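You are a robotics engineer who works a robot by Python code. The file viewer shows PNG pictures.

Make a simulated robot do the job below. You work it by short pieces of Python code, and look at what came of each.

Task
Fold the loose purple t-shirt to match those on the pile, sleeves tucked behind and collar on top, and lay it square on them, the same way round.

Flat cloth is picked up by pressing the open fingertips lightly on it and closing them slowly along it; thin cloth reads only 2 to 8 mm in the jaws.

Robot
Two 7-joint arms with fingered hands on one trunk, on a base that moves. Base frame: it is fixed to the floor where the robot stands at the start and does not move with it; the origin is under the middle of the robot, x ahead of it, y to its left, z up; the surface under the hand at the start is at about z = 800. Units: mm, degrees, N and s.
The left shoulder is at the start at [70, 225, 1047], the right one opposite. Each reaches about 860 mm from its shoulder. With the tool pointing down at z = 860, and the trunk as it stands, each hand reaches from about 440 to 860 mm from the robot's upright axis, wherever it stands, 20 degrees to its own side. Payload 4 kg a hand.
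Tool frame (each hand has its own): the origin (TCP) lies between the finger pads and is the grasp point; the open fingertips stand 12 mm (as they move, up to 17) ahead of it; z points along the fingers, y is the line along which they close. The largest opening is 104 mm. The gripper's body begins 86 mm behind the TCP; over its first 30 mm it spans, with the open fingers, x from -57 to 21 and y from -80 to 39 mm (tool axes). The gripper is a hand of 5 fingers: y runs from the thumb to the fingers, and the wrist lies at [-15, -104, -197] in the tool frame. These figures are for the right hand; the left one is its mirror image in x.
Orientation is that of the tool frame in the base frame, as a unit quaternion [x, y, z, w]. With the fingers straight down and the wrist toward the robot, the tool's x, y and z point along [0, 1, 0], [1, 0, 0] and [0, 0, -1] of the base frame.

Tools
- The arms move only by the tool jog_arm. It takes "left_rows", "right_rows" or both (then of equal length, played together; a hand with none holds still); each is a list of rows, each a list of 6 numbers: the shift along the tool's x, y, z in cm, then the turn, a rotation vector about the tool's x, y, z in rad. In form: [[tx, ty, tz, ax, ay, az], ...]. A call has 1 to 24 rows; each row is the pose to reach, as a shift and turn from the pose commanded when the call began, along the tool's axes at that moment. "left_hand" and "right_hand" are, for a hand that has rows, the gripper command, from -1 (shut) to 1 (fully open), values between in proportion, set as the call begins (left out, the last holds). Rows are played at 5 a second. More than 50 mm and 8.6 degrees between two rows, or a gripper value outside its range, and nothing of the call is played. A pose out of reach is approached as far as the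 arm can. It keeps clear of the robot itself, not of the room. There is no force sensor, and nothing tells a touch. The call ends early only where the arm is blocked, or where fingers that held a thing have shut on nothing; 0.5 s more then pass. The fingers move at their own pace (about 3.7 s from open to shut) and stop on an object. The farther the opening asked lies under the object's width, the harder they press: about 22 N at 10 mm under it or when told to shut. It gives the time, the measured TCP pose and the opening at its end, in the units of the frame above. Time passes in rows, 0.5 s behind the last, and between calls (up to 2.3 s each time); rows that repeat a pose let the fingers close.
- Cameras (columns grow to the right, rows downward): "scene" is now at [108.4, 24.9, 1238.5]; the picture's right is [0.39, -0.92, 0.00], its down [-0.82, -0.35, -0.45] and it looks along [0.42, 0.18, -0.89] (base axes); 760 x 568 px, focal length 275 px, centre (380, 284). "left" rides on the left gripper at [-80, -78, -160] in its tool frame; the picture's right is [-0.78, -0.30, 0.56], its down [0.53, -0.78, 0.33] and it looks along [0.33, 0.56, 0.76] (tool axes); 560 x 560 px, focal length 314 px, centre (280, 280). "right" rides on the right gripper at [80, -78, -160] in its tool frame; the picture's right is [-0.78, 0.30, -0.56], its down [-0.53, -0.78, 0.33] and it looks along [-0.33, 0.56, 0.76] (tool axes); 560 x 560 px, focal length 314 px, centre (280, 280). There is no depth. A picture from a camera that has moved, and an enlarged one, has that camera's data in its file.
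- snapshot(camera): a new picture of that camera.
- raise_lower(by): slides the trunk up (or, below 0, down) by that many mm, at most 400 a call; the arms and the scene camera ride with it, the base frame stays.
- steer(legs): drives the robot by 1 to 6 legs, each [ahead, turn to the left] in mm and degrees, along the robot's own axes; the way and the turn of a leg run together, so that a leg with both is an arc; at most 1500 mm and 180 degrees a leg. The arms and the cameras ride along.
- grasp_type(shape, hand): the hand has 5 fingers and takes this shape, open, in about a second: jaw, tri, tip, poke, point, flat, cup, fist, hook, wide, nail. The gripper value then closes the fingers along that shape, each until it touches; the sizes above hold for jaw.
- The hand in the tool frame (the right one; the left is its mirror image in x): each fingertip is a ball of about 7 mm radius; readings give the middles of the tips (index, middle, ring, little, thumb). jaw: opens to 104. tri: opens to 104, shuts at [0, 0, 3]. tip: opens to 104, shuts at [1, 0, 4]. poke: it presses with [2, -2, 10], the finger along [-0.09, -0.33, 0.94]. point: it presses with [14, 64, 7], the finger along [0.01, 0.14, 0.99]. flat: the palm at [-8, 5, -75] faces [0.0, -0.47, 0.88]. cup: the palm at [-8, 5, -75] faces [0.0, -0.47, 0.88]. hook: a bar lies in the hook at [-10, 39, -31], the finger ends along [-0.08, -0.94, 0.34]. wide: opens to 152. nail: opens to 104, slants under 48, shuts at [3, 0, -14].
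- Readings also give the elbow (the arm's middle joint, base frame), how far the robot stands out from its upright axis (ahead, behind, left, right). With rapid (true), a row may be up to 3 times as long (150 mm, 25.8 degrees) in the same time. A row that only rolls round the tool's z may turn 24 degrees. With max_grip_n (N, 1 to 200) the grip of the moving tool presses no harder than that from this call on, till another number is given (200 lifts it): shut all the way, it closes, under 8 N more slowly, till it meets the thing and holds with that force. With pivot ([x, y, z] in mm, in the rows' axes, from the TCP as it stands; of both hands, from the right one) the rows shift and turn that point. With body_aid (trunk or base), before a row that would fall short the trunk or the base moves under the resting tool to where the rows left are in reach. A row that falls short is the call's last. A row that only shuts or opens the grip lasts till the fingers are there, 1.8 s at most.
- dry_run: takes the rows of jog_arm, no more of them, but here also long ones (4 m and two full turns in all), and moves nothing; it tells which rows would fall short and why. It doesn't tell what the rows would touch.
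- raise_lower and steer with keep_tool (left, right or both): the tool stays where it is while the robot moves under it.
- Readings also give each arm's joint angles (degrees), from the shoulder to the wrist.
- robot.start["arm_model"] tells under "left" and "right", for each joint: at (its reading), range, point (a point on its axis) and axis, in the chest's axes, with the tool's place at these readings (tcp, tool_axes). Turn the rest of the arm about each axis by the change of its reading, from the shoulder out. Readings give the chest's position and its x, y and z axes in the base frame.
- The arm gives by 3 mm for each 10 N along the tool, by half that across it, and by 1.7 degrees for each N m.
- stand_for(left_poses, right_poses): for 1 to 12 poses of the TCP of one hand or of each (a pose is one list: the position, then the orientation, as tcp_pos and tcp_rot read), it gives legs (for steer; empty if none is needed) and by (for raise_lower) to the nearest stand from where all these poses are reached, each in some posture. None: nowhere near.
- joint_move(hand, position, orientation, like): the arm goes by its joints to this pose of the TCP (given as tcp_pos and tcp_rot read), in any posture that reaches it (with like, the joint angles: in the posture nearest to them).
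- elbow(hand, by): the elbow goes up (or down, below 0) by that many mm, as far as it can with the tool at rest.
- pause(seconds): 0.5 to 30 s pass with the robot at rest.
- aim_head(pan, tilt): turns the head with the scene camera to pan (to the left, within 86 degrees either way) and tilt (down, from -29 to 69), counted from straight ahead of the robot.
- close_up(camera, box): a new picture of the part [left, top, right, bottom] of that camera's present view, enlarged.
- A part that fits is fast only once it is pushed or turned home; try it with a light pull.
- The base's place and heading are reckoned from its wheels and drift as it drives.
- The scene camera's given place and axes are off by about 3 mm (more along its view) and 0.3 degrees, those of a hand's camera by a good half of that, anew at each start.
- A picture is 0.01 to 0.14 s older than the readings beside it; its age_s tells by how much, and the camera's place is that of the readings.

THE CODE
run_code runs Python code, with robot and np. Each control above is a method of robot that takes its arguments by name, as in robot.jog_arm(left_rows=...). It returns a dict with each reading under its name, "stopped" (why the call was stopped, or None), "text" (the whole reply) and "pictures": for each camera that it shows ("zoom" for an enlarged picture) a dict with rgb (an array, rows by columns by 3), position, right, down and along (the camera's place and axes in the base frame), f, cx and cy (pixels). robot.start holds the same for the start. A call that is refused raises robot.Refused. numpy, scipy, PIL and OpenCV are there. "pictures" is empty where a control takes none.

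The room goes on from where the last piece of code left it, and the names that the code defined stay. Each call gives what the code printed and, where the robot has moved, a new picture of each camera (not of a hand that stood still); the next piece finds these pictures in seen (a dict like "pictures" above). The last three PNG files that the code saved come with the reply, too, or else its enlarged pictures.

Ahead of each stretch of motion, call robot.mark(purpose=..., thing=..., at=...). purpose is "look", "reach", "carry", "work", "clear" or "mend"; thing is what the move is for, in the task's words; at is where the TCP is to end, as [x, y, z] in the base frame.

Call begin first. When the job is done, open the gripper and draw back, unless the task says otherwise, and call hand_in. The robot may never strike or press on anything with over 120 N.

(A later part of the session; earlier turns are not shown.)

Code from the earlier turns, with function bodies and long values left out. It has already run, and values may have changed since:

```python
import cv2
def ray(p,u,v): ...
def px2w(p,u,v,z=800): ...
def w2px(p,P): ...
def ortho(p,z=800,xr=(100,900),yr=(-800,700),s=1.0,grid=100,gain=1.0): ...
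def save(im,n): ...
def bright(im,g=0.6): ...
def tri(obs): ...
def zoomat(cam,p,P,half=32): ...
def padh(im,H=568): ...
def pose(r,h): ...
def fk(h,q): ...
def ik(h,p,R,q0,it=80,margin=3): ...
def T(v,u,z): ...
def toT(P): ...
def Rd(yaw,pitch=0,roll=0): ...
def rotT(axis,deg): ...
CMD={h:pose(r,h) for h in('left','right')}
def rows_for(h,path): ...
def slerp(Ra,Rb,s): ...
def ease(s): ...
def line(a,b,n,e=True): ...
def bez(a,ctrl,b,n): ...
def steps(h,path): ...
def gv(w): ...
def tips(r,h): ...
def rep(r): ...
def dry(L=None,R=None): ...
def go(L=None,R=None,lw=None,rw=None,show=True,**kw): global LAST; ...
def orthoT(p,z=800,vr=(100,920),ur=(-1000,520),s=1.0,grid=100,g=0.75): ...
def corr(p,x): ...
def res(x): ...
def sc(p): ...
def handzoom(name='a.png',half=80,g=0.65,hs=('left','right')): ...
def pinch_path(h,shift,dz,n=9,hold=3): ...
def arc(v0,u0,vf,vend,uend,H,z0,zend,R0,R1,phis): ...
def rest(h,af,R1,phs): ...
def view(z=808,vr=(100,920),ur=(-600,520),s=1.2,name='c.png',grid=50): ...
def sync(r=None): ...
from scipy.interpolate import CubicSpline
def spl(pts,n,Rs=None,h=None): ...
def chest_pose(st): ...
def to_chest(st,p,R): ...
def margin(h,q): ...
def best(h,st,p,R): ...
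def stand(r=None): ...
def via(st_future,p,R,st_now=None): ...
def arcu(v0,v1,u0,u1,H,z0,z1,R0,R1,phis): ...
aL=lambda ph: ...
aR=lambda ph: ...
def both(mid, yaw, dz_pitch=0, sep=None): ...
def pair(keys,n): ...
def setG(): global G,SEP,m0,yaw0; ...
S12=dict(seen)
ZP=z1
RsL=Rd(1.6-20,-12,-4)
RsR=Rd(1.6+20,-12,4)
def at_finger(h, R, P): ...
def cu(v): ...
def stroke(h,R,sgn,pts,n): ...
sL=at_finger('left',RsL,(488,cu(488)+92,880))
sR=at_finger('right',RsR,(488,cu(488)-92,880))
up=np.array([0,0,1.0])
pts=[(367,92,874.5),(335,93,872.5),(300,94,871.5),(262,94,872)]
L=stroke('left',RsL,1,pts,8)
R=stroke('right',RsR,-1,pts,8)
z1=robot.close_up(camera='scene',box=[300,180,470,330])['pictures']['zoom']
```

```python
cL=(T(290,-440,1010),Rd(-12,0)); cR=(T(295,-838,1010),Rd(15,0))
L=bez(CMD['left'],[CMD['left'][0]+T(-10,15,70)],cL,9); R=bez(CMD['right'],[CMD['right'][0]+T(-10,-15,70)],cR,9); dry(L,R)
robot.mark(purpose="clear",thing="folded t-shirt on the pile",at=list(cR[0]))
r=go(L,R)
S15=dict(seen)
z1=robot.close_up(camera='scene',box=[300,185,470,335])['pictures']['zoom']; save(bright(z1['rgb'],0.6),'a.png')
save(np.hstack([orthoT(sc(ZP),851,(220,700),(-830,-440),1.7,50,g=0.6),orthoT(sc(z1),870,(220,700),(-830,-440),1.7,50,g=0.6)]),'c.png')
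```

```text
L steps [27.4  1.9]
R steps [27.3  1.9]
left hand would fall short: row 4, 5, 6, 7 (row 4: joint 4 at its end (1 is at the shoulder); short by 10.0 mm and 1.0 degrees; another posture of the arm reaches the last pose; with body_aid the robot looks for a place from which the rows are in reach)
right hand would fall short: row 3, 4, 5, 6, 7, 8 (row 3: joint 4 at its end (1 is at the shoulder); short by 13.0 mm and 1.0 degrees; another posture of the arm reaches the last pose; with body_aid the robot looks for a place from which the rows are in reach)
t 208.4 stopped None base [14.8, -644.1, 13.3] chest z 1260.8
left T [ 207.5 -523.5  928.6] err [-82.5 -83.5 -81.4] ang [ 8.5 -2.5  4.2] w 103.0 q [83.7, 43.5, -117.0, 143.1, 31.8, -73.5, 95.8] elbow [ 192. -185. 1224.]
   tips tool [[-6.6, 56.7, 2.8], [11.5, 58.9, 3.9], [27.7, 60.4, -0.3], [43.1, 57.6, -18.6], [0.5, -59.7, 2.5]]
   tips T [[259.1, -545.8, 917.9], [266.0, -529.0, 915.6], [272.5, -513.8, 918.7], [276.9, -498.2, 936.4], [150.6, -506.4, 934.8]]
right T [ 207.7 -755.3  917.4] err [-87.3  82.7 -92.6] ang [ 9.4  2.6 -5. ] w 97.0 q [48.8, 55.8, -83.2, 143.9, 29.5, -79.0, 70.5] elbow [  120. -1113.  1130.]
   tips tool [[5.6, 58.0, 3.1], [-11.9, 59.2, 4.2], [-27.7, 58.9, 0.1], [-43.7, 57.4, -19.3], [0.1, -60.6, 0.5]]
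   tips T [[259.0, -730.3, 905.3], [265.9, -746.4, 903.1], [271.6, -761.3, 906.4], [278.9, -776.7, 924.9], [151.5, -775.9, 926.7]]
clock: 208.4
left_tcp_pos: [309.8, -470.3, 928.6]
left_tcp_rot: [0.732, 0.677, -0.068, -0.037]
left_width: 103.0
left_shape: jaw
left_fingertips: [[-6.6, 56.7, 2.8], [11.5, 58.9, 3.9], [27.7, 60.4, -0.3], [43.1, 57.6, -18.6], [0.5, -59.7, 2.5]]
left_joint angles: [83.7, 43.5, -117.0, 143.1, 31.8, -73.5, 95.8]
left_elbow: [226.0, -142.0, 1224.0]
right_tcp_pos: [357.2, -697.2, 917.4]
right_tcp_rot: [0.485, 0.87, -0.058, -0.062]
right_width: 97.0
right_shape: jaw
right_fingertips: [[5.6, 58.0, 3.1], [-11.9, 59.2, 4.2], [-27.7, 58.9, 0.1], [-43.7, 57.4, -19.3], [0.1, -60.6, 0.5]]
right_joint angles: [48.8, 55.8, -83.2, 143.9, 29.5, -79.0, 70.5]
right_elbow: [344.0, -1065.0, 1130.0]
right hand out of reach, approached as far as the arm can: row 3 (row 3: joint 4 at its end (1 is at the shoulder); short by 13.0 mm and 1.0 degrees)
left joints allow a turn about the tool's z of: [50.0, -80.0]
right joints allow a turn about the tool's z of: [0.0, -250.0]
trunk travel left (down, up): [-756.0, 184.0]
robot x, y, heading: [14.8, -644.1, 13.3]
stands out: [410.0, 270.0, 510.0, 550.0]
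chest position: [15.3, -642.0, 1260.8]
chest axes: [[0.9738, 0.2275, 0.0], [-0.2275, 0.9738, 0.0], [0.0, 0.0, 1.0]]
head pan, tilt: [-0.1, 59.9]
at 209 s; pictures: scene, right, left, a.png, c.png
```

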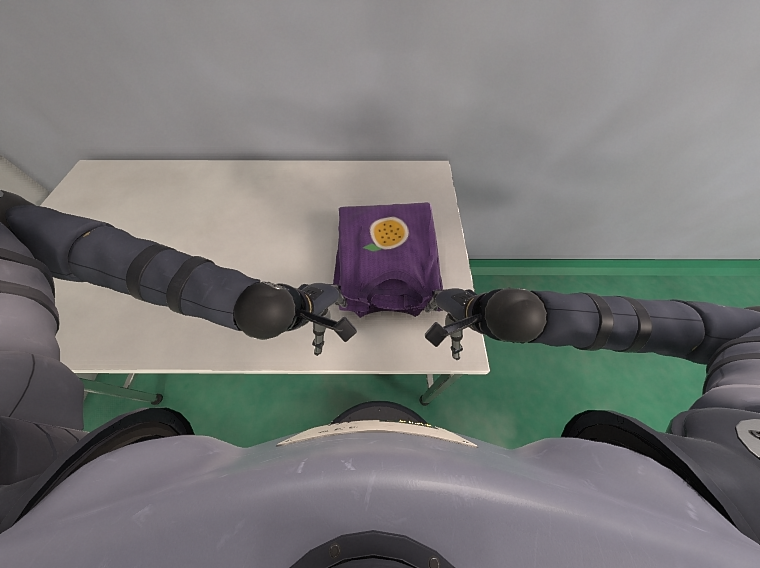

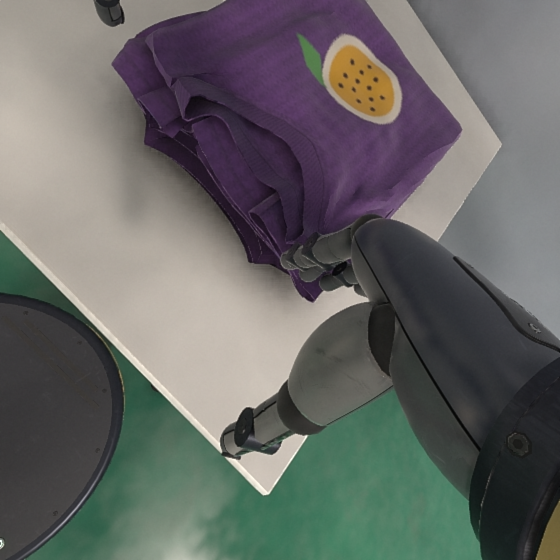

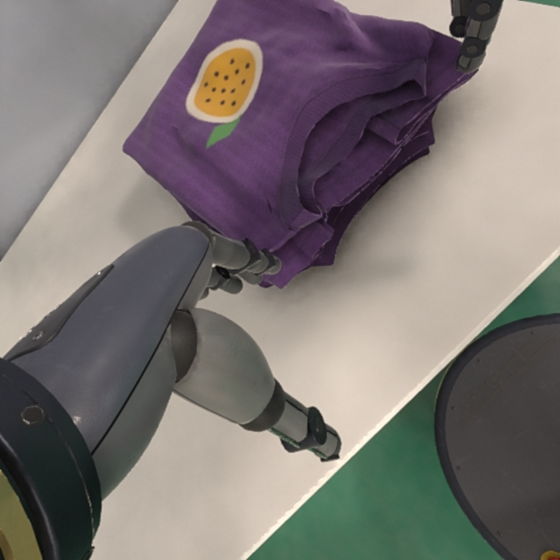

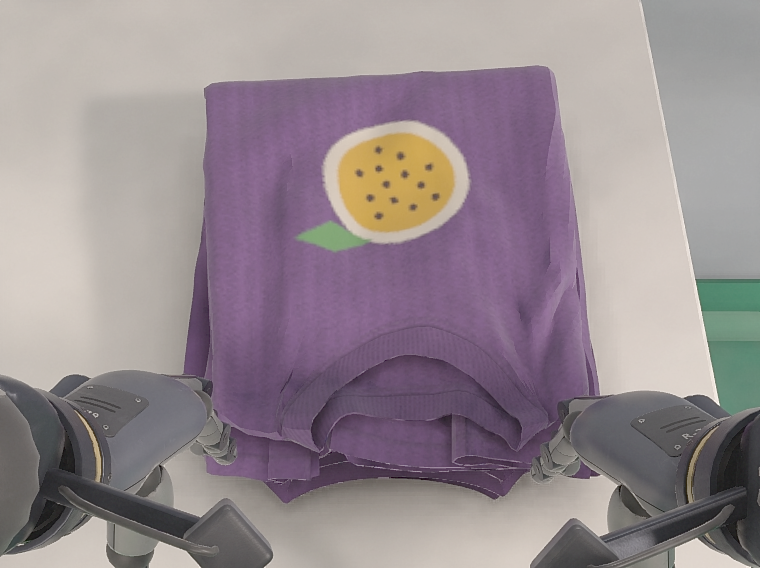

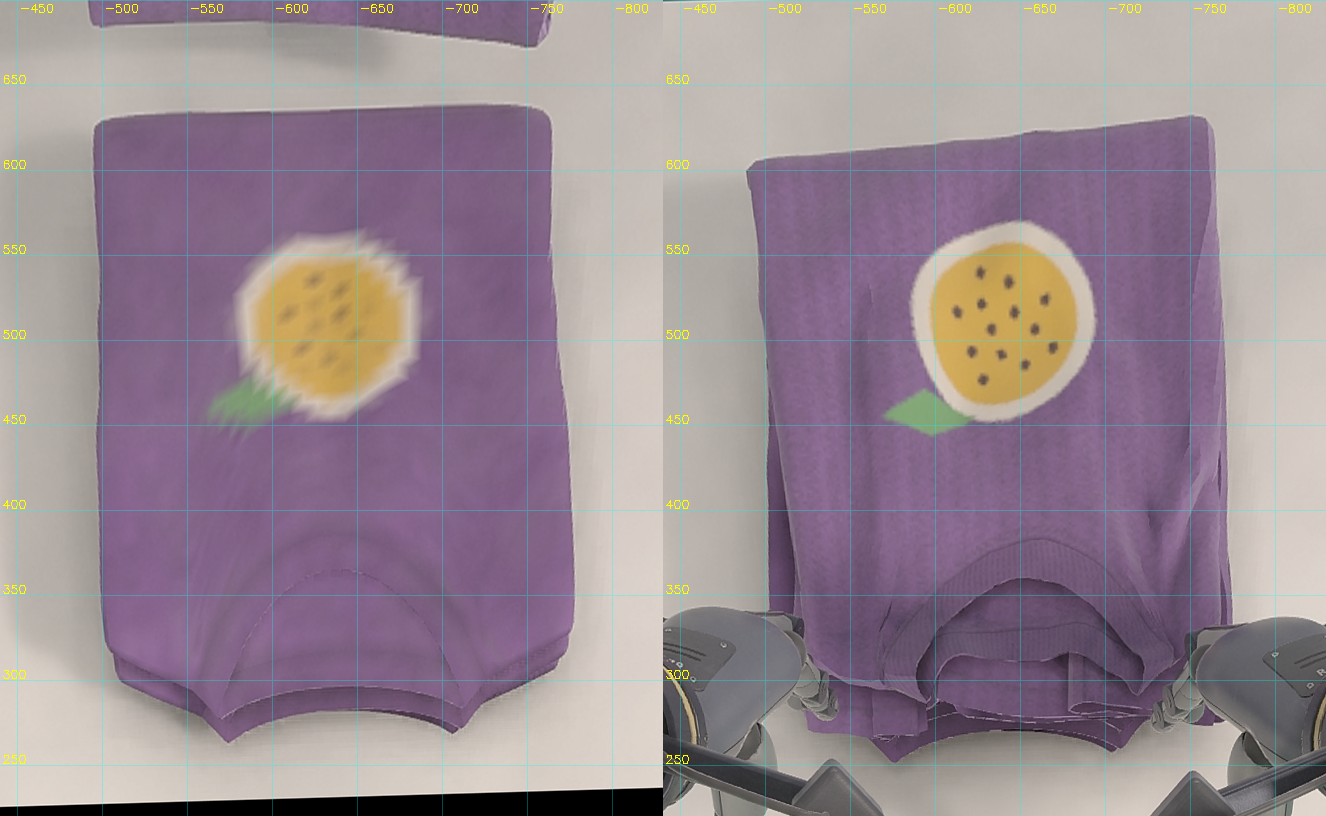

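```python
sync()
cL=(T(320,-370,1000),Rd(-35,0)); cR=(T(330,-905,1000),Rd(38,0))
L=bez(CMD['left'],[T(255,-470,960)],cL,9); R=bez(CMD['right'],[T(262,-800,955)],cR,9)
t=robot.dry_run(left_rows=rows_for('left',L),right_rows=rows_for('right',R))['text']; print(t.split('\n')[0])
if 'every row is in reach' in t:
    r=go(L,R)
    S16=dict(seen)
    z1=robot.close_up(camera='scene',box=[300,185,470,335])['pictures']['zoom']; save(bright(z1['rgb'],0.6),'a.png')
    zl=zoomat('left',seen['left'],T(450,-600,860),170); zr=zoomat('right',seen['right'],T(450,-680,860),170)
    save(np.hstack([bright(zl['rgb'],0.55),bright(zr['rgb'],0.55)]),'b.png')
    save(np.hstack([orthoT(sc(ZP),851,(220,700),(-830,-440),1.7,50,g=0.6),orthoT(sc(z1),868,(220,700),(-830,-440),1.7,50,g=0.6)]),'c.png')
```

```text
every row is in reach
t 213.6 stopped None base [14.8, -644.1, 13.3] chest z 1261.6
left T [ 320.7 -370.4 1000.6] err [ 0.7 -0.4  0.6] ang [0.1 0.3 0.2] w 103.0 q [105.1, 77.0, -120.0, 127.5, 70.2, -40.6, 21.1] elbow [  31.  -85. 1276.]
   tips tool [[-6.6, 56.7, 2.8], [11.5, 58.9, 3.9], [27.7, 60.4, -0.3], [43.1, 57.6, -18.6], [0.5, -59.7, 2.5]]
   tips T [[363.3, -408.4, 997.7], [375.5, -394.9, 996.7], [386.0, -382.5, 1001.0], [392.6, -368.4, 1019.4], [272.2, -335.6, 998.2]]
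right T [ 330.2 -904.9  999.3] err [ 0.2  0.1 -0.7] ang [-0.   0.3  0.1] w 97.0 q [61.8, 83.2, -73.3, 125.4, 76.2, -45.9, 7.8] elbow [   21. -1179.  1239.]
   tips tool [[5.6, 58.0, 3.1], [-11.9, 59.2, 4.2], [-27.7, 58.9, 0.1], [-43.7, 57.4, -19.3], [0.1, -60.6, 0.5]]
   tips T [[372.6, -864.9, 996.3], [384.3, -877.9, 995.1], [393.7, -890.6, 999.1], [402.4, -904.2, 1018.4], [282.4, -942.1, 998.8]]
at 215 s; pictures: scene, right, left, a.png, b.png, c.png
```

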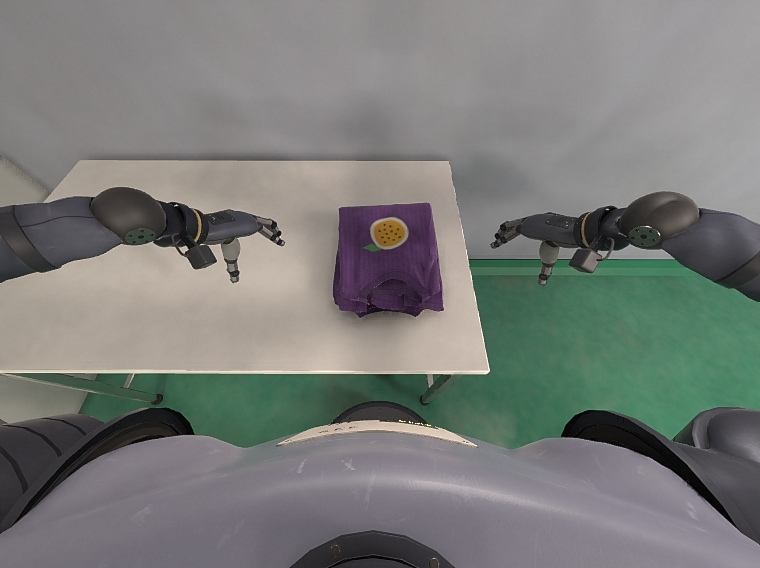

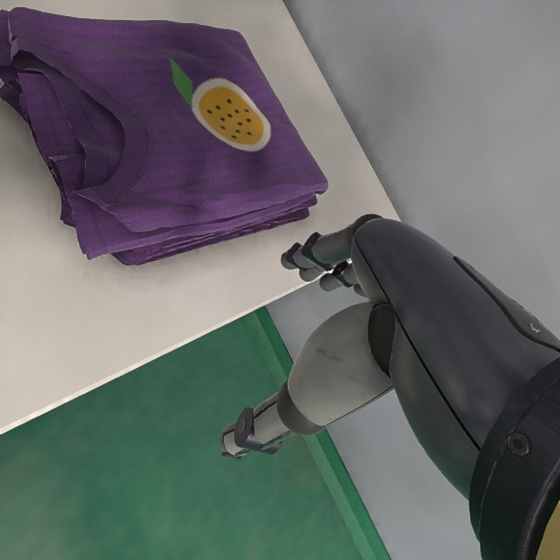

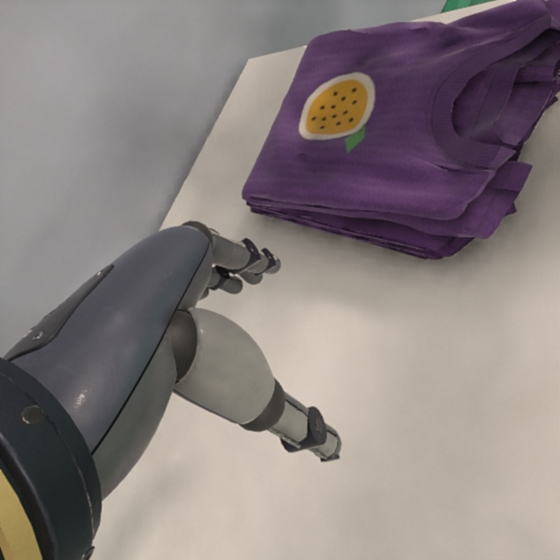

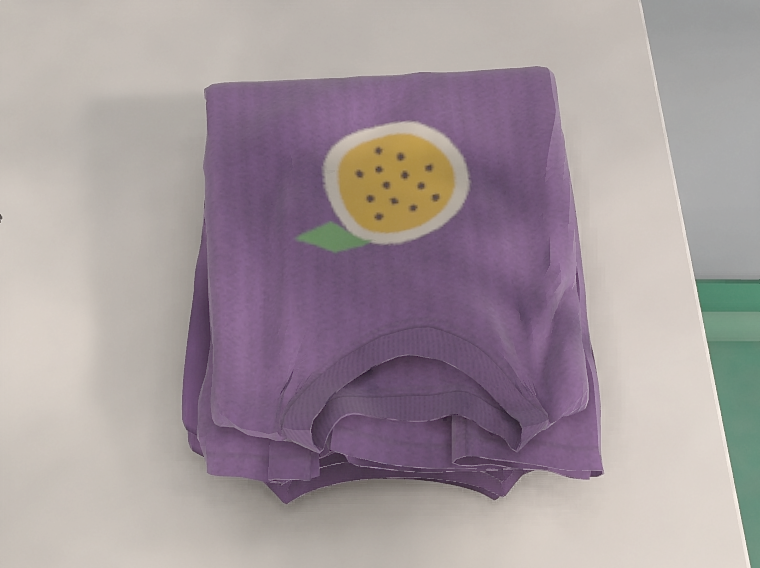

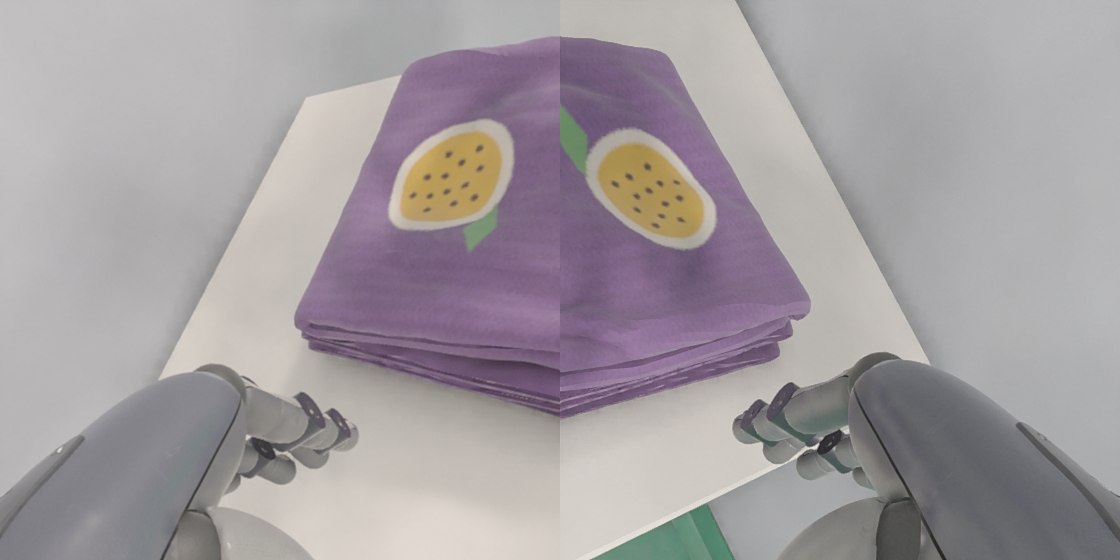

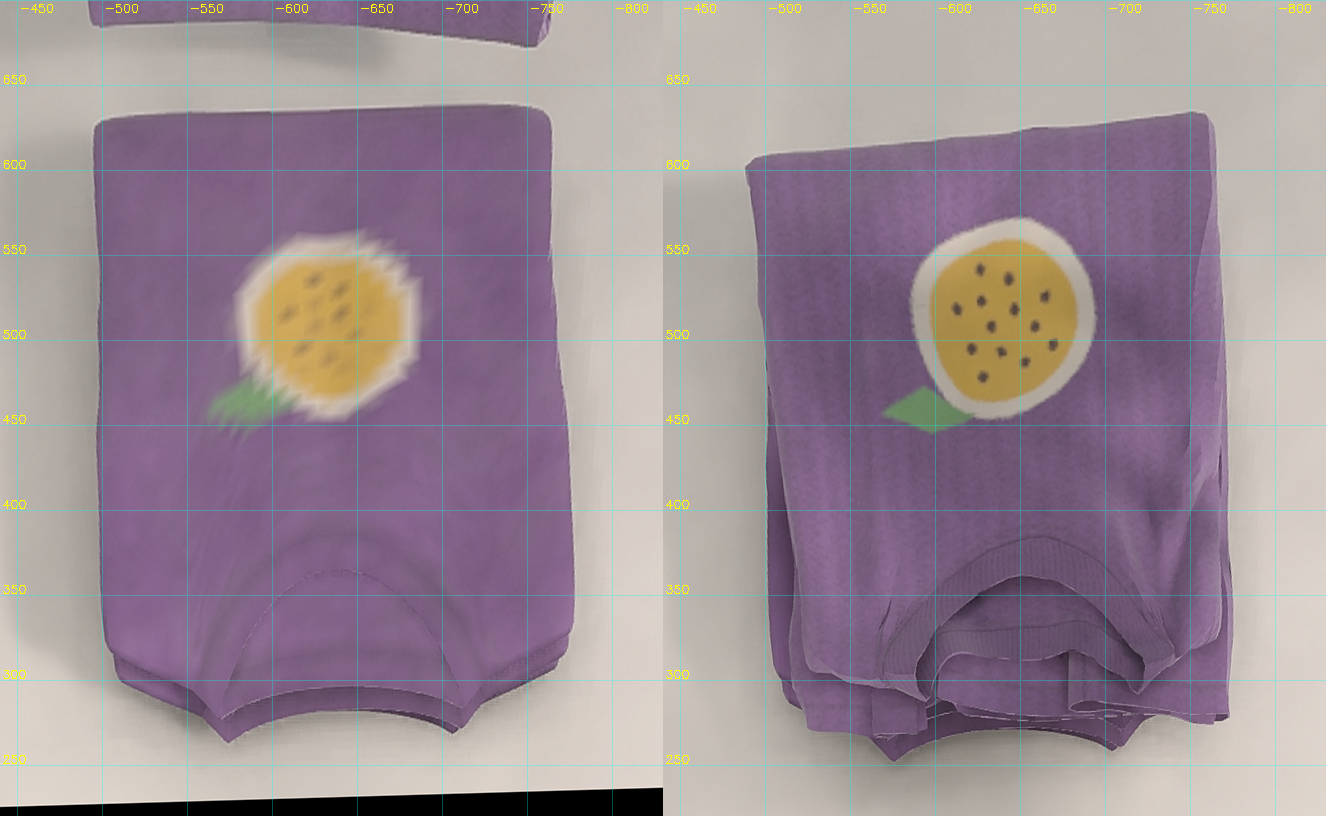

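```python
s=sc(z1); Lp=S16['left']; Rp=S16['right']
C={}
for n,obs in {'far L':[(s,207,87),(Lp,243,196),(Rp,238,30)],'far R':[(s,550,68),(Lp,311,40),(Rp,327,186)],'hem L':[(s,208,472),(Lp,488,238)],'hem R':[(s,601,474),(Rp,90,259)],'leaf tip':[(s,295,238),(Lp,346,153),(Rp,170,58)],'shoulder L':[(s,214,421),(Lp,458,217)]}.items():
    X,e=tri(obs); C[n]=toT(X); print(n,np.round(C[n]),[np.round(np.abs(x).max(),1) for x in e])
Q=np.array([C[k][:2] for k in('far L','far R','hem R','hem L')])
ax=(Q[0]+Q[1])/2-(Q[2]+Q[3])/2
print('centre',Q.mean(0).round(),'length',np.linalg.norm(ax).round(),'widths',np.linalg.norm(Q[0]-Q[1]).round(),np.linalg.norm(Q[2]-Q[3]).round(),'yaw',np.degrees(np.arctan2(ax[1],ax[0])).round(1))
print('pile: centre [458,-635], length 350, width 268-276, yaw 1.6')
a=S12['scene']['rgb'][295:322,345:430].astype(float); b=S16['scene']['rgb'][295:322,345:430].astype(float)
print('pile collar tips then/now',toT(px2w(sc(ZP),301,525,820)).round(),toT(px2w(s,285,503,820)).round())
```

```text
far L [ 425. -540.  904.] [np.float64(155.9), np.float64(61.5), np.float64(35.6)]
far R [ 446. -721.  903.] [np.float64(156.7), np.float64(24.2), np.float64(69.4)]
hem L [ 138. -570. 1142.] [np.float64(23.4), np.float64(78.6)]
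hem R [ 140. -712. 1140.] [np.float64(30.3), np.float64(87.6)]
leaf tip [ 264. -607.  995.] [np.float64(148.5), np.float64(76.3), np.float64(85.1)]
shoulder L [ 140. -570. 1155.] [np.float64(52.5), np.float64(122.7)]
centre [ 287. -636.] length 297.0 widths 183.0 142.0 yaw 2.1
pile: centre [458,-635], length 350, width 268-276, yaw 1.6
pile collar tips then/now [ 277. -570.  820.] [ 273. -570.  820.]
at 215 s; pictures: none, as the robot has not moved
```

```python
Lp=robot.snapshot(camera='left')['pictures']['left']; Rp=robot.snapshot(camera='right')['pictures']['right']
for n,obs in {'far L':[(s,207,87),(Lp,243,196),(Rp,238,30)],'far R':[(s,550,68),(Lp,311,40),(Rp,327,186)],'hem L':[(s,208,472),(Lp,488,238)],'hem R':[(s,601,474),(Rp,90,259)],'leaf tip':[(s,295,238),(Lp,346,153),(Rp,170,58)],'shoulder L':[(s,214,421),(Lp,458,217)]}.items():
    X,e=tri(obs); C[n]=toT(X); print(n,np.round(C[n]),[float(np.round(np.abs(x).max(),1)) for x in e])
Q=np.array([C[k][:2] for k in('far L','far R','hem R','hem L')])
ax=(Q[0]+Q[1])/2-(Q[2]+Q[3])/2
print('centre',Q.mean(0).round(),'length',np.linalg.norm(ax).round(),'widths',np.linalg.norm(Q[0]-Q[1]).round(),np.linalg.norm(Q[2]-Q[3]).round(),'yaw',np.degrees(np.arctan2(ax[1],ax[0])).round(1))
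# pile's near end before and after, same plane
A=orthoT(sc(ZP),830,(240,340),(-800,-480),4,25,g=0.6); B=orthoT(s,830,(240,340),(-800,-480),4,25,g=0.6)
save(np.vstack([A,B]),'c.png')
```

```text
far L [ 579. -494.  892.] [1.7, 1.6, 1.4]
far R [ 608. -757.  891.] [1.9, 0.8, 0.8]
hem L [ 277. -523.  857.] [0.2, 0.1]
hem R [ 286. -775.  851.] [0.1, 0.1]
leaf tip [ 439. -571.  893.] [1.0, 0.3, 0.2]
shoulder L [ 302. -527.  879.] [1.0, 0.6]
centre [ 438. -638.] length 313.0 widths 265.0 252.0 yaw 4.3
at 218 s; pictures: c.png
```

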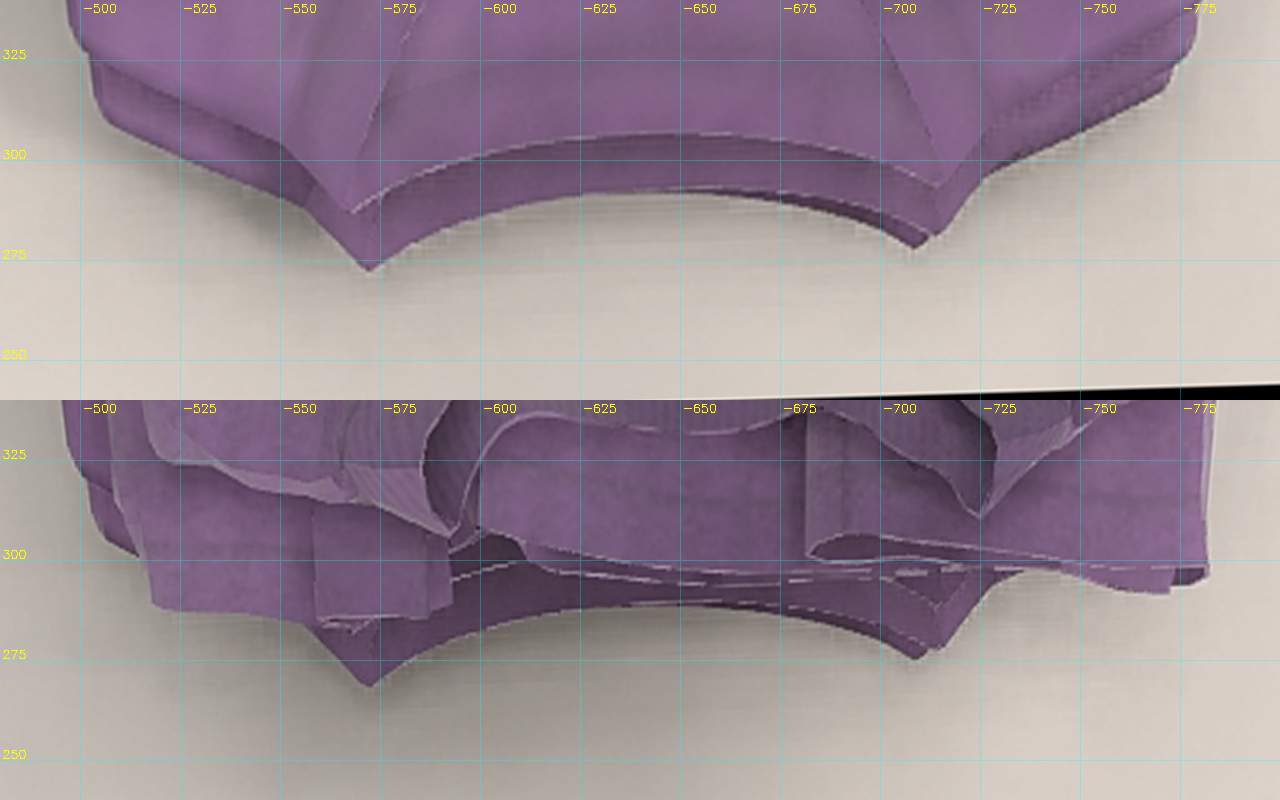

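```python
zl=robot.close_up(camera='left',box=[225,150,335,260])['pictures']['zoom']; zr=robot.close_up(camera='right',box=[235,140,345,250])['pictures']['zoom']
def mark(z,pts):
    im=bright(z['rgb'],0.55).copy()
    for P,c in pts:
        q=w2px(z,P); cv2.circle(im,(int(q[0]),int(q[1])),4,c,1)
    return im
ptsL=[(px2w(sc(ZP),245,181,z),(255,255,0)) for z in(830,840,850,860,870)]+[(px2w(s,206,89,z),(255,0,0)) for z in(860,870,880,890,900)]
ptsR=[(px2w(sc(ZP),522,181,z),(255,255,0)) for z in(830,840,850,860,870)]+[(px2w(s,552,70,z),(255,0,0)) for z in(860,870,880,890,900)]
save(np.hstack([mark(zl,ptsL),mark(zr,ptsR)]),'a.png')
for z in(840,850,860): print(z,np.round(toT(px2w(sc(ZP),245,181,z))),np.round(toT(px2w(sc(ZP),522,181,z))))
print(np.round(toT(zl['position'])),np.round(toT(zr['position'])))
zl2=robot.close_up(camera='left',box=[230,0,560,330])['pictures']['zoom']; zr2=robot.close_up(camera='right',box=[0,0,340,340])['pictures']['zoom']
save(np.hstack([bright(zl2['rgb'],0.55),bright(zr2['rgb'],0.55)]),'b.png')
```

```text
840 [ 635. -492.  840.] [ 643. -766.  840.]
850 [ 625. -495.  850.] [ 633. -764.  850.]
860 [ 615. -497.  860.] [ 622. -762.  860.]
[ 211. -393. 1160.] [ 220. -890. 1159.]
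at 222 s; pictures: a.png, b.png
```

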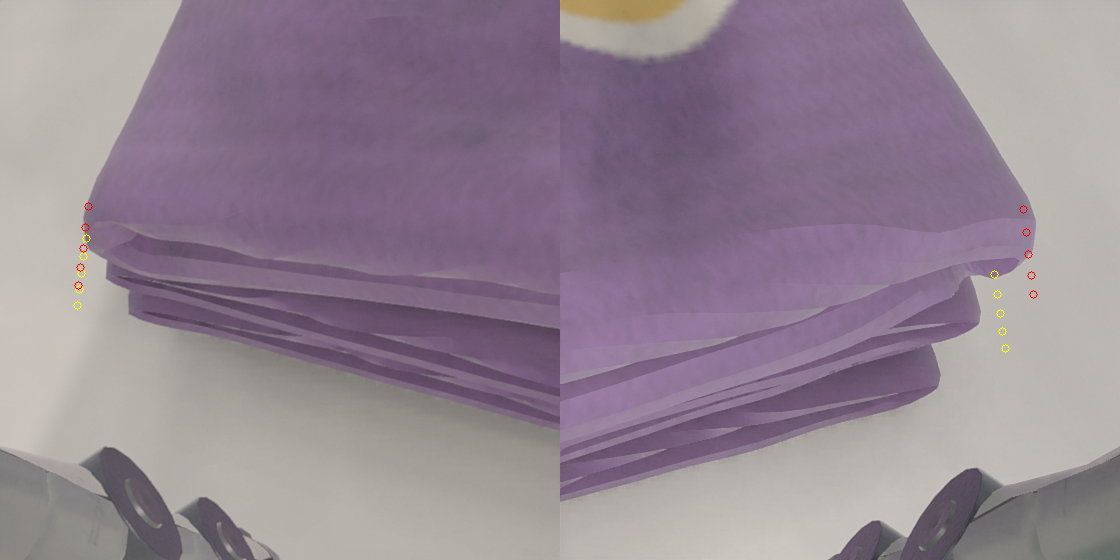

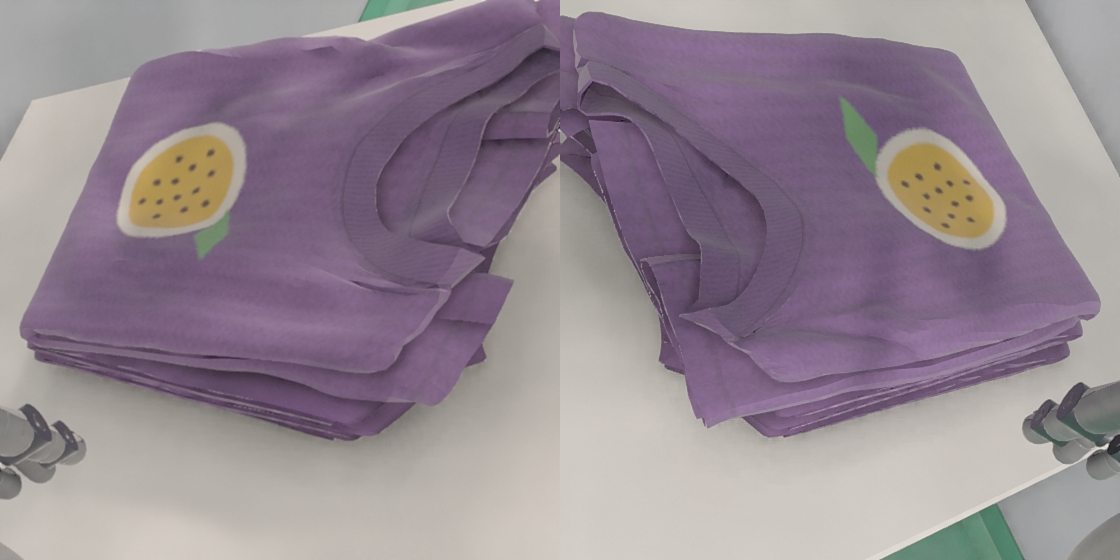

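```python
from scipy.ndimage import gaussian_filter as gf
zs=np.arange(850,915,2.0); vr=(270,640); ur=(-790,-480)
def hp(q,z):
    im=orthoT(q,z,vr,ur,1.0,0,g=1.0).astype(float); g=np.log(im.mean(2)+8); d=gf(g,0.9)-gf(g,5); return d/np.sqrt(gf(d*d,7)+1e-5)
vol=np.array([gf(hp(zl2,z)*hp(zr2,z)+hp(zl2,z)*hp(s,z)*0.7+hp(zr2,z)*hp(s,z)*0.7,9) for z in zs])
H=zs[vol.argmax(0)]; Cn=vol.max(0)
print('u   ',list(range(-510,-780,-30)))
for v in range(600,280,-25): print(v,[('%d%s'%(H[vr[1]-v,ur[1]-u],'' if Cn[vr[1]-v,ur[1]-u]>0.45 else '?')) for u in range(-510,-780,-30)])
col=cv2.applyColorMap(((H-850)/64*255).astype(np.uint8),cv2.COLORMAP_JET)[...,::-1].copy(); col[Cn<0.3]=0
save(cv2.resize(np.hstack([col,orthoT(s,886,vr,ur,1.0,50,g=0.6)]),None,fx=2,fy=2),'c.png')
```

```text
u    [-510, -540, -570, -600, -630, -660, -690, -720, -750]
600 ['886?', '856', '890', '890', '890', '890', '894', '898', '896']
575 ['894', '894', '898', '896', '902', '904', '890', '892', '896']
550 ['854', '854?', '900', '888', '888', '886', '890', '890', '898']
525 ['856', '882', '898', '890', '882', '884', '886', '888', '898']
500 ['854', '896', '894', '890', '878', '880', '886', '884', '890']
475 ['890', '892', '894', '886', '878', '880', '886', '882', '886']
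450 ['884?', '878', '896', '880', '878', '884', '884', '882', '884']
425 ['866?', '872', '890', '870', '852', '868', '882', '880', '884']
400 ['870', '884', '888', '884', '880', '882', '884', '876', '882']
375 ['866', '882', '886', '880', '876', '882', '882', '878', '878']
350 ['866', '880', '882', '874', '872', '876', '876', '878', '878']
325 ['864', '868', '880', '900?', '872', '866', '874', '874', '878']
300 ['862?', '888', '886?', '888', '872', '866', '872', '880', '862?']
at 222 s; pictures: c.png
```

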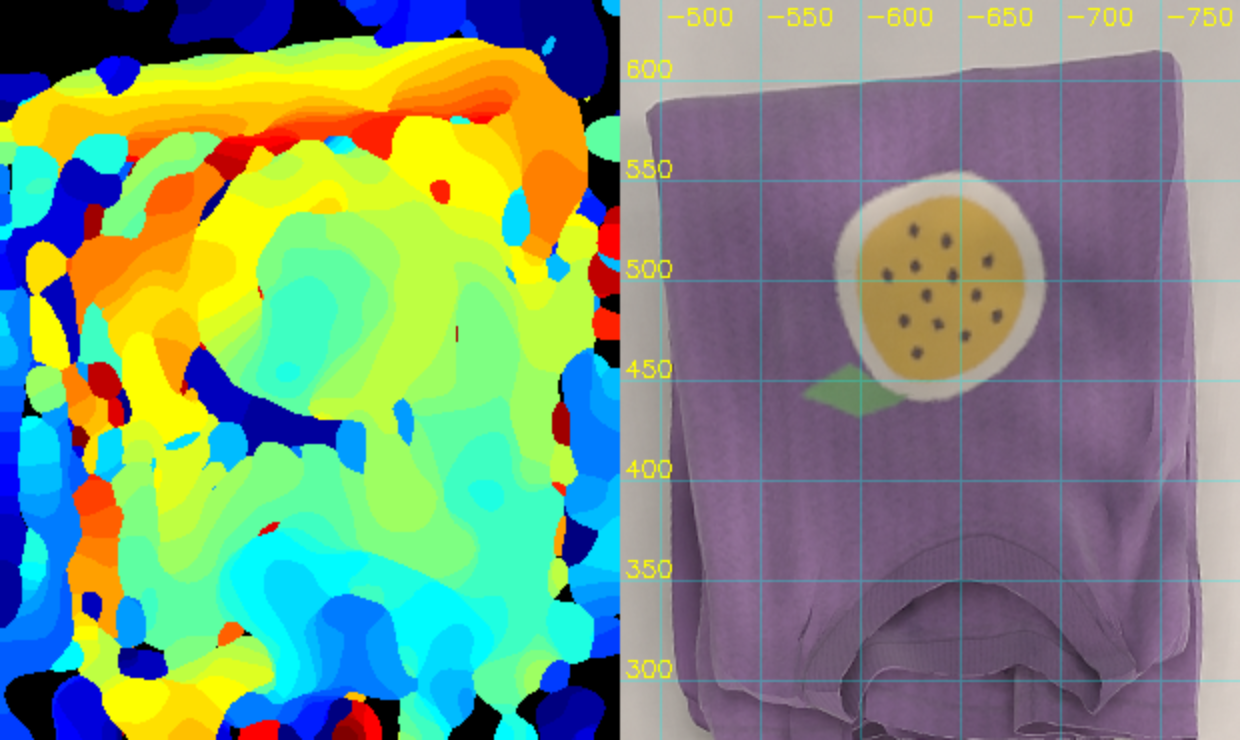

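```python
sync()
Rp_=Rd(4,0.5)
pp=(T(492,-547,874),Rp_)
L=bez(CMD['left'],[T(440,-500,990),T(492,-547,950)],pp,14)
t=robot.dry_run(left_rows=rows_for('left',L+[(T(518,-545,872),Rd(0.7,0.5))]))['text']; print(t.split('\n')[0],steps('left',L))
if 'every row is in reach' in t:
    robot.mark(purpose="mend",thing="square the folded t-shirt on the pile",at=list(T(516,-545,873)))
    r=go(L,None)
    hz=handzoom('b.png',half=170,hs=('left',))
    zr3=robot.close_up(camera='right',box=[0,0,340,340])['pictures']['zoom']; save(bright(zr3['rgb'],0.55),'a.png')
```

```text
every row is in reach (np.float64(30.98323337314087), np.float64(3.4828758447893353))
t 227.1 stopped None base [14.8, -644.1, 13.3] chest z 1260.2
left T [ 491.9 -546.7  874.6] err [-0.1  0.3  0.6] ang [ 0.1  0.2 -0.1] w 102.6 q [80.5, 22.2, -110.5, 86.3, 40.1, -59.0, 90.3] elbow [ 253. -291. 1202.]
   tips tool [[-6.6, 56.7, 2.8], [11.5, 58.9, 3.9], [27.5, 60.0, 0.2], [43.1, 57.6, -18.6], [0.5, -59.7, 2.5]]
   tips T [[548.9, -549.2, 872.2], [549.8, -531.0, 871.2], [549.8, -515.0, 874.9], [546.1, -499.7, 893.8], [432.3, -550.5, 871.6]]
right T [ 329.8 -905.   998.9] err [-0.4 -0.1 -0.4] ang [ 0.1 -0.1  0. ] w 97.0 q [61.9, 83.3, -73.2, 125.5, 76.2, -46.1, 8.0] elbow [   21. -1179.  1238.]
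   tips tool [[5.6, 58.0, 3.1], [-11.9, 59.2, 4.2], [-27.7, 58.9, 0.1], [-43.7, 57.4, -19.3], [0.1, -60.6, 0.5]]
   tips T [[372.1, -865.0, 995.8], [383.8, -878.0, 994.6], [393.3, -890.7, 998.7], [402.0, -904.3, 1018.1], [281.9, -942.2, 998.4]]
at 228 s; pictures: scene, left, b.png, a.png
```

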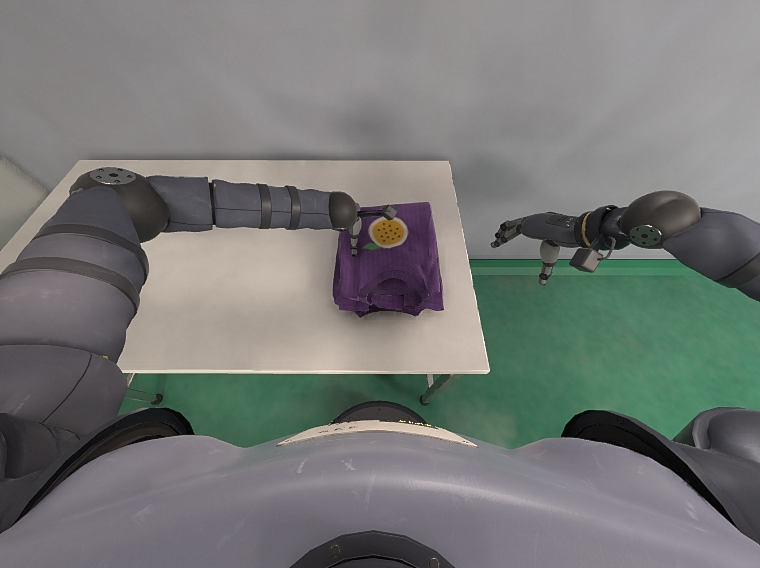

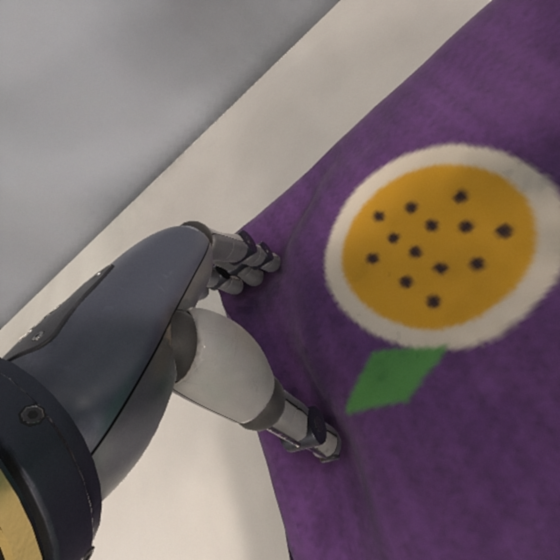

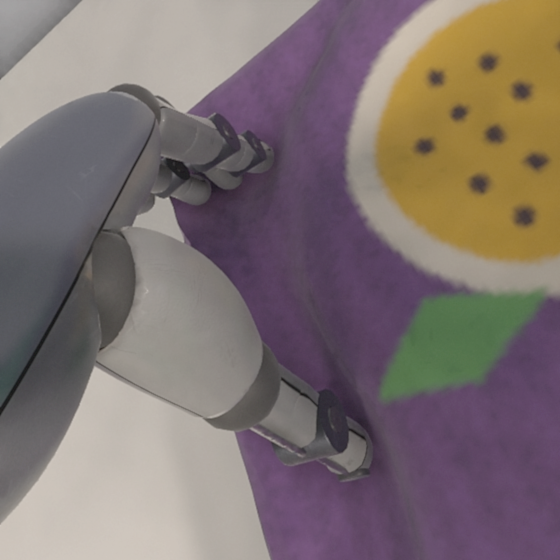

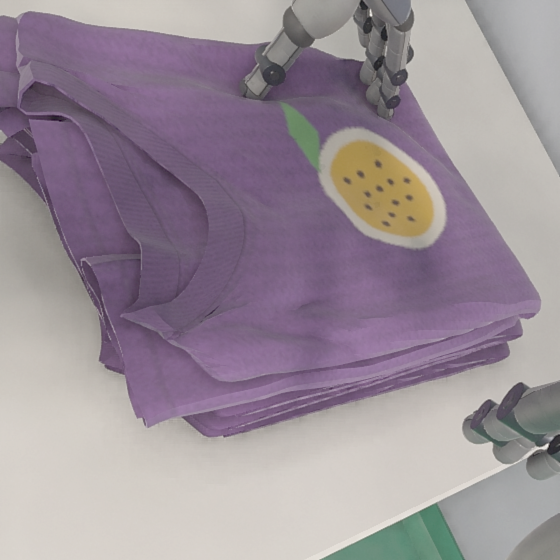

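```python
a=(T(492,-547,872),Rp_); b=(T(516,-545.5,872),Rd(0.7,0.5))
r=go([a]+line(a,b,7),None)
z2_=robot.close_up(camera='scene',box=[300,185,470,335])['pictures']['zoom']
zr3=robot.close_up(camera='right',box=[0,0,340,340])['pictures']['zoom']; save(bright(zr3['rgb'],0.55),'a.png')
save(np.hstack([orthoT(s,880,(220,700),(-830,-440),1.7,50,g=0.6),orthoT(sc(z2_),880,(220,700),(-830,-440),1.7,50,g=0.6)]),'c.png')
```

```text
t 232.4 stopped None base [14.8, -644.1, 13.4] chest z 1260.2
left T [ 515.5 -545.4  872.8] err [-0.5  0.1  0.8] ang [ 0.1  0.  -0.4] w 94.7 q [80.2, 21.1, -109.9, 80.4, 42.7, -53.8, 83.6] elbow [ 255. -296. 1200.]
   tips tool [[-7.1, 59.1, 2.0], [10.5, 59.5, 4.1], [26.6, 59.0, -0.2], [43.1, 57.6, -18.6], [-0.1, -59.9, 1.6]]
   tips T [[574.8, -551.4, 871.2], [574.9, -533.8, 869.1], [574.0, -517.7, 873.4], [572.2, -501.3, 891.8], [455.7, -546.6, 870.8]]
right T [ 329.8 -904.7  999.1] err [-0.5  0.2 -0.2] ang [ 0.1 -0.1  0. ] w 97.0 q [61.9, 83.2, -73.2, 125.5, 76.2, -46.2, 8.0] elbow [   21. -1179.  1238.]
   tips tool [[5.6, 58.0, 3.1], [-11.9, 59.2, 4.2], [-27.7, 58.9, 0.1], [-43.7, 57.4, -19.3], [0.1, -60.6, 0.5]]
   tips T [[372.1, -864.7, 996.0], [383.8, -877.7, 994.8], [393.3, -890.4, 998.9], [401.9, -904.0, 1018.3], [281.9, -941.9, 998.6]]
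at 234 s; pictures: scene, left, a.png, c.png
```

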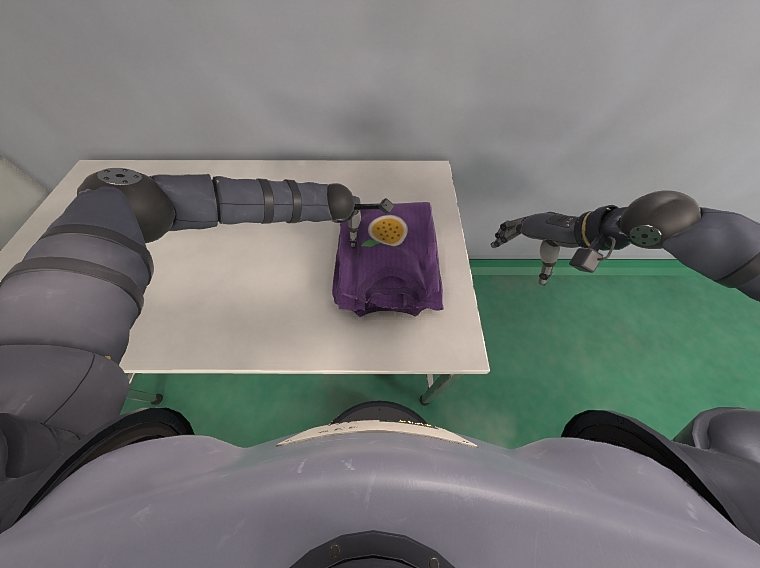

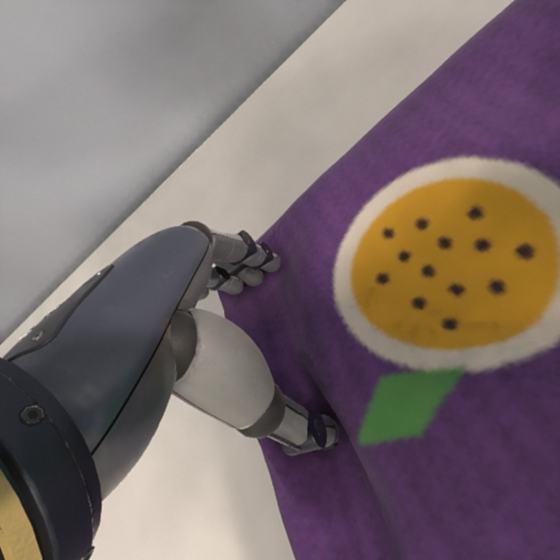

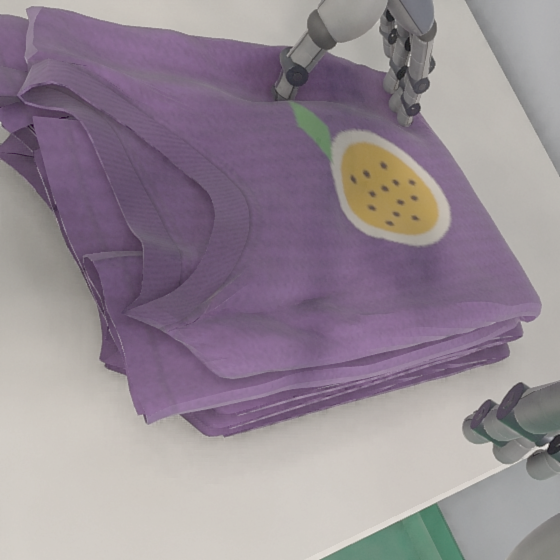

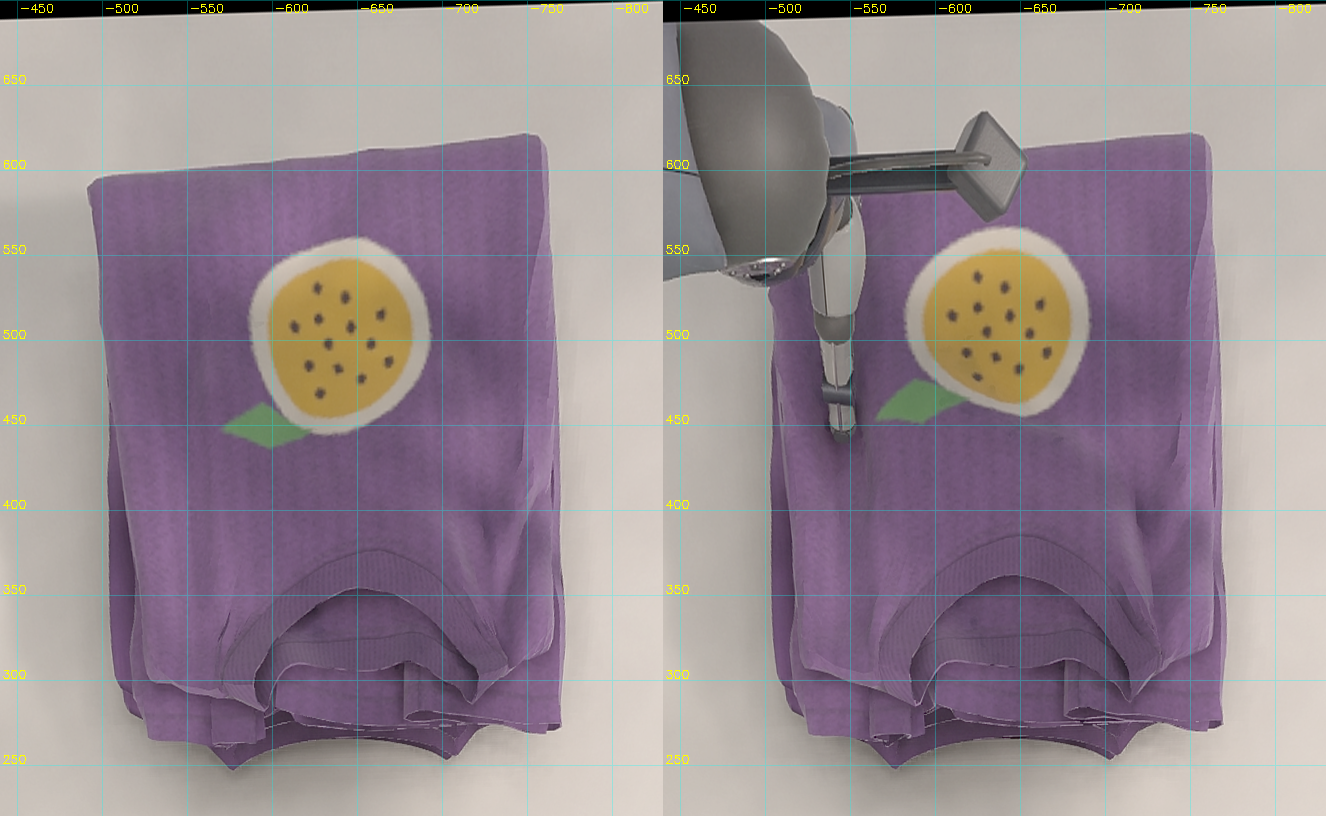

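```python
a=(T(516,-545.5,869.8),Rd(0.7,0.5)); b=(T(530,-545,869.8),Rd(0,0.5))
r=go([a,a]+line(a,b,5),None)
cL=(T(380,-370,1000),Rd(-33,0))
L=bez(CMD['left'],[T(530,-545,950),T(470,-480,1000)],cL,12)
t=robot.dry_run(left_rows=rows_for('left',L))['text']; print(t.split('\n')[0],steps('left',L))
if 'every row is in reach' in t:
    robot.mark(purpose="clear",thing="folded t-shirt on the pile",at=list(cL[0]))
    r=go(L,None)
z2_=robot.close_up(camera='scene',box=[300,185,470,335])['pictures']['zoom']; s2=sc(z2_); save(bright(z2_['rgb'],0.6),'a.png')
zr3=robot.close_up(camera='right',box=[0,0,340,340])['pictures']['zoom']; zl3=robot.close_up(camera='left',box=[220,0,560,340])['pictures']['zoom']
save(np.hstack([bright(zl3['rgb'],0.55),bright(zr3['rgb'],0.55)]),'b.png')
save(np.hstack([orthoT(sc(ZP),851,(220,700),(-830,-440),1.7,50,g=0.6),orthoT(s2,882,(220,700),(-830,-440),1.7,50,g=0.6)]),'c.png')
```

```text
t 237.6 stopped None base [14.8, -644.1, 13.3] chest z 1260.2
left T [ 530.2 -544.9  870.1] err [0.2 0.1 0.3] ang [ 0. -0. -0.] w 91.7 q [79.6, 19.9, -109.5, 76.2, 44.2, -51.3, 80.2] elbow [ 257. -303. 1197.]
   tips tool [[-5.7, 56.0, 3.0], [10.9, 58.9, 4.6], [26.6, 59.0, -0.2], [43.1, 57.6, -18.6], [-0.7, -54.9, 2.3]]
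   tips T [[586.3, -550.6, 867.6], [589.2, -534.0, 866.0], [589.2, -518.3, 870.8], [587.7, -501.8, 889.1], [475.4, -545.6, 867.3]]
right T [ 329.7 -904.8  999.2] err [-0.6  0.1 -0.1] ang [ 0.1 -0.1  0. ] w 97.0 q [61.9, 83.2, -73.2, 125.5, 76.2, -46.2, 8.0] elbow [   21. -1179.  1238.]
   tips tool [[5.6, 58.0, 3.1], [-11.9, 59.2, 4.2], [-27.7, 58.9, 0.1], [-43.7, 57.4, -19.3], [0.1, -60.6, 0.5]]
   tips T [[372.0, -864.7, 996.1], [383.7, -877.8, 994.9], [393.1, -890.5, 999.0], [401.8, -904.0, 1018.4], [281.8, -941.9, 998.7]]
every row is in reach (np.float64(32.29753819061845), np.float64(3.4187842277537346))
t 241.2 stopped None base [14.8, -644.1, 13.3] chest z 1261.0
left T [ 379.6 -370.4 1000. ] err [-0.4 -0.4  0. ] ang [-0.1 -0.1 -0.1] w 102.3 q [102.6, 68.6, -117.0, 116.4, 74.9, -38.5, 20.0] elbow [  77. -101. 1282.]
   tips tool [[-6.4, 53.8, 3.9], [11.8, 59.4, 5.1], [26.6, 59.0, -0.2], [43.1, 57.6, -18.6], [0.2, -59.1, 1.3]]
   tips T [[421.3, -405.0, 996.2], [435.9, -392.8, 995.0], [443.6, -380.1, 1000.3], [451.4, -365.5, 1018.6], [330.1, -338.1, 998.6]]
right T [ 330.4 -905.1  998.9] err [ 0.2 -0.1 -0.4] ang [ 0.2 -0.2  0. ] w 97.0 q [61.9, 83.2, -73.3, 125.4, 76.1, -46.0, 8.0] elbow [   21. -1179.  1239.]
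   tips tool [[5.6, 58.0, 3.1], [-11.9, 59.2, 4.2], [-27.7, 58.9, 0.1], [-43.7, 57.4, -19.3], [0.1, -60.6, 0.5]]
   tips T [[372.7, -865.0, 995.7], [384.4, -878.1, 994.5], [393.9, -890.7, 998.6], [402.6, -904.3, 1018.0], [282.5, -942.2, 998.6]]
at 243 s; pictures: scene, left, a.png, b.png, c.png
```

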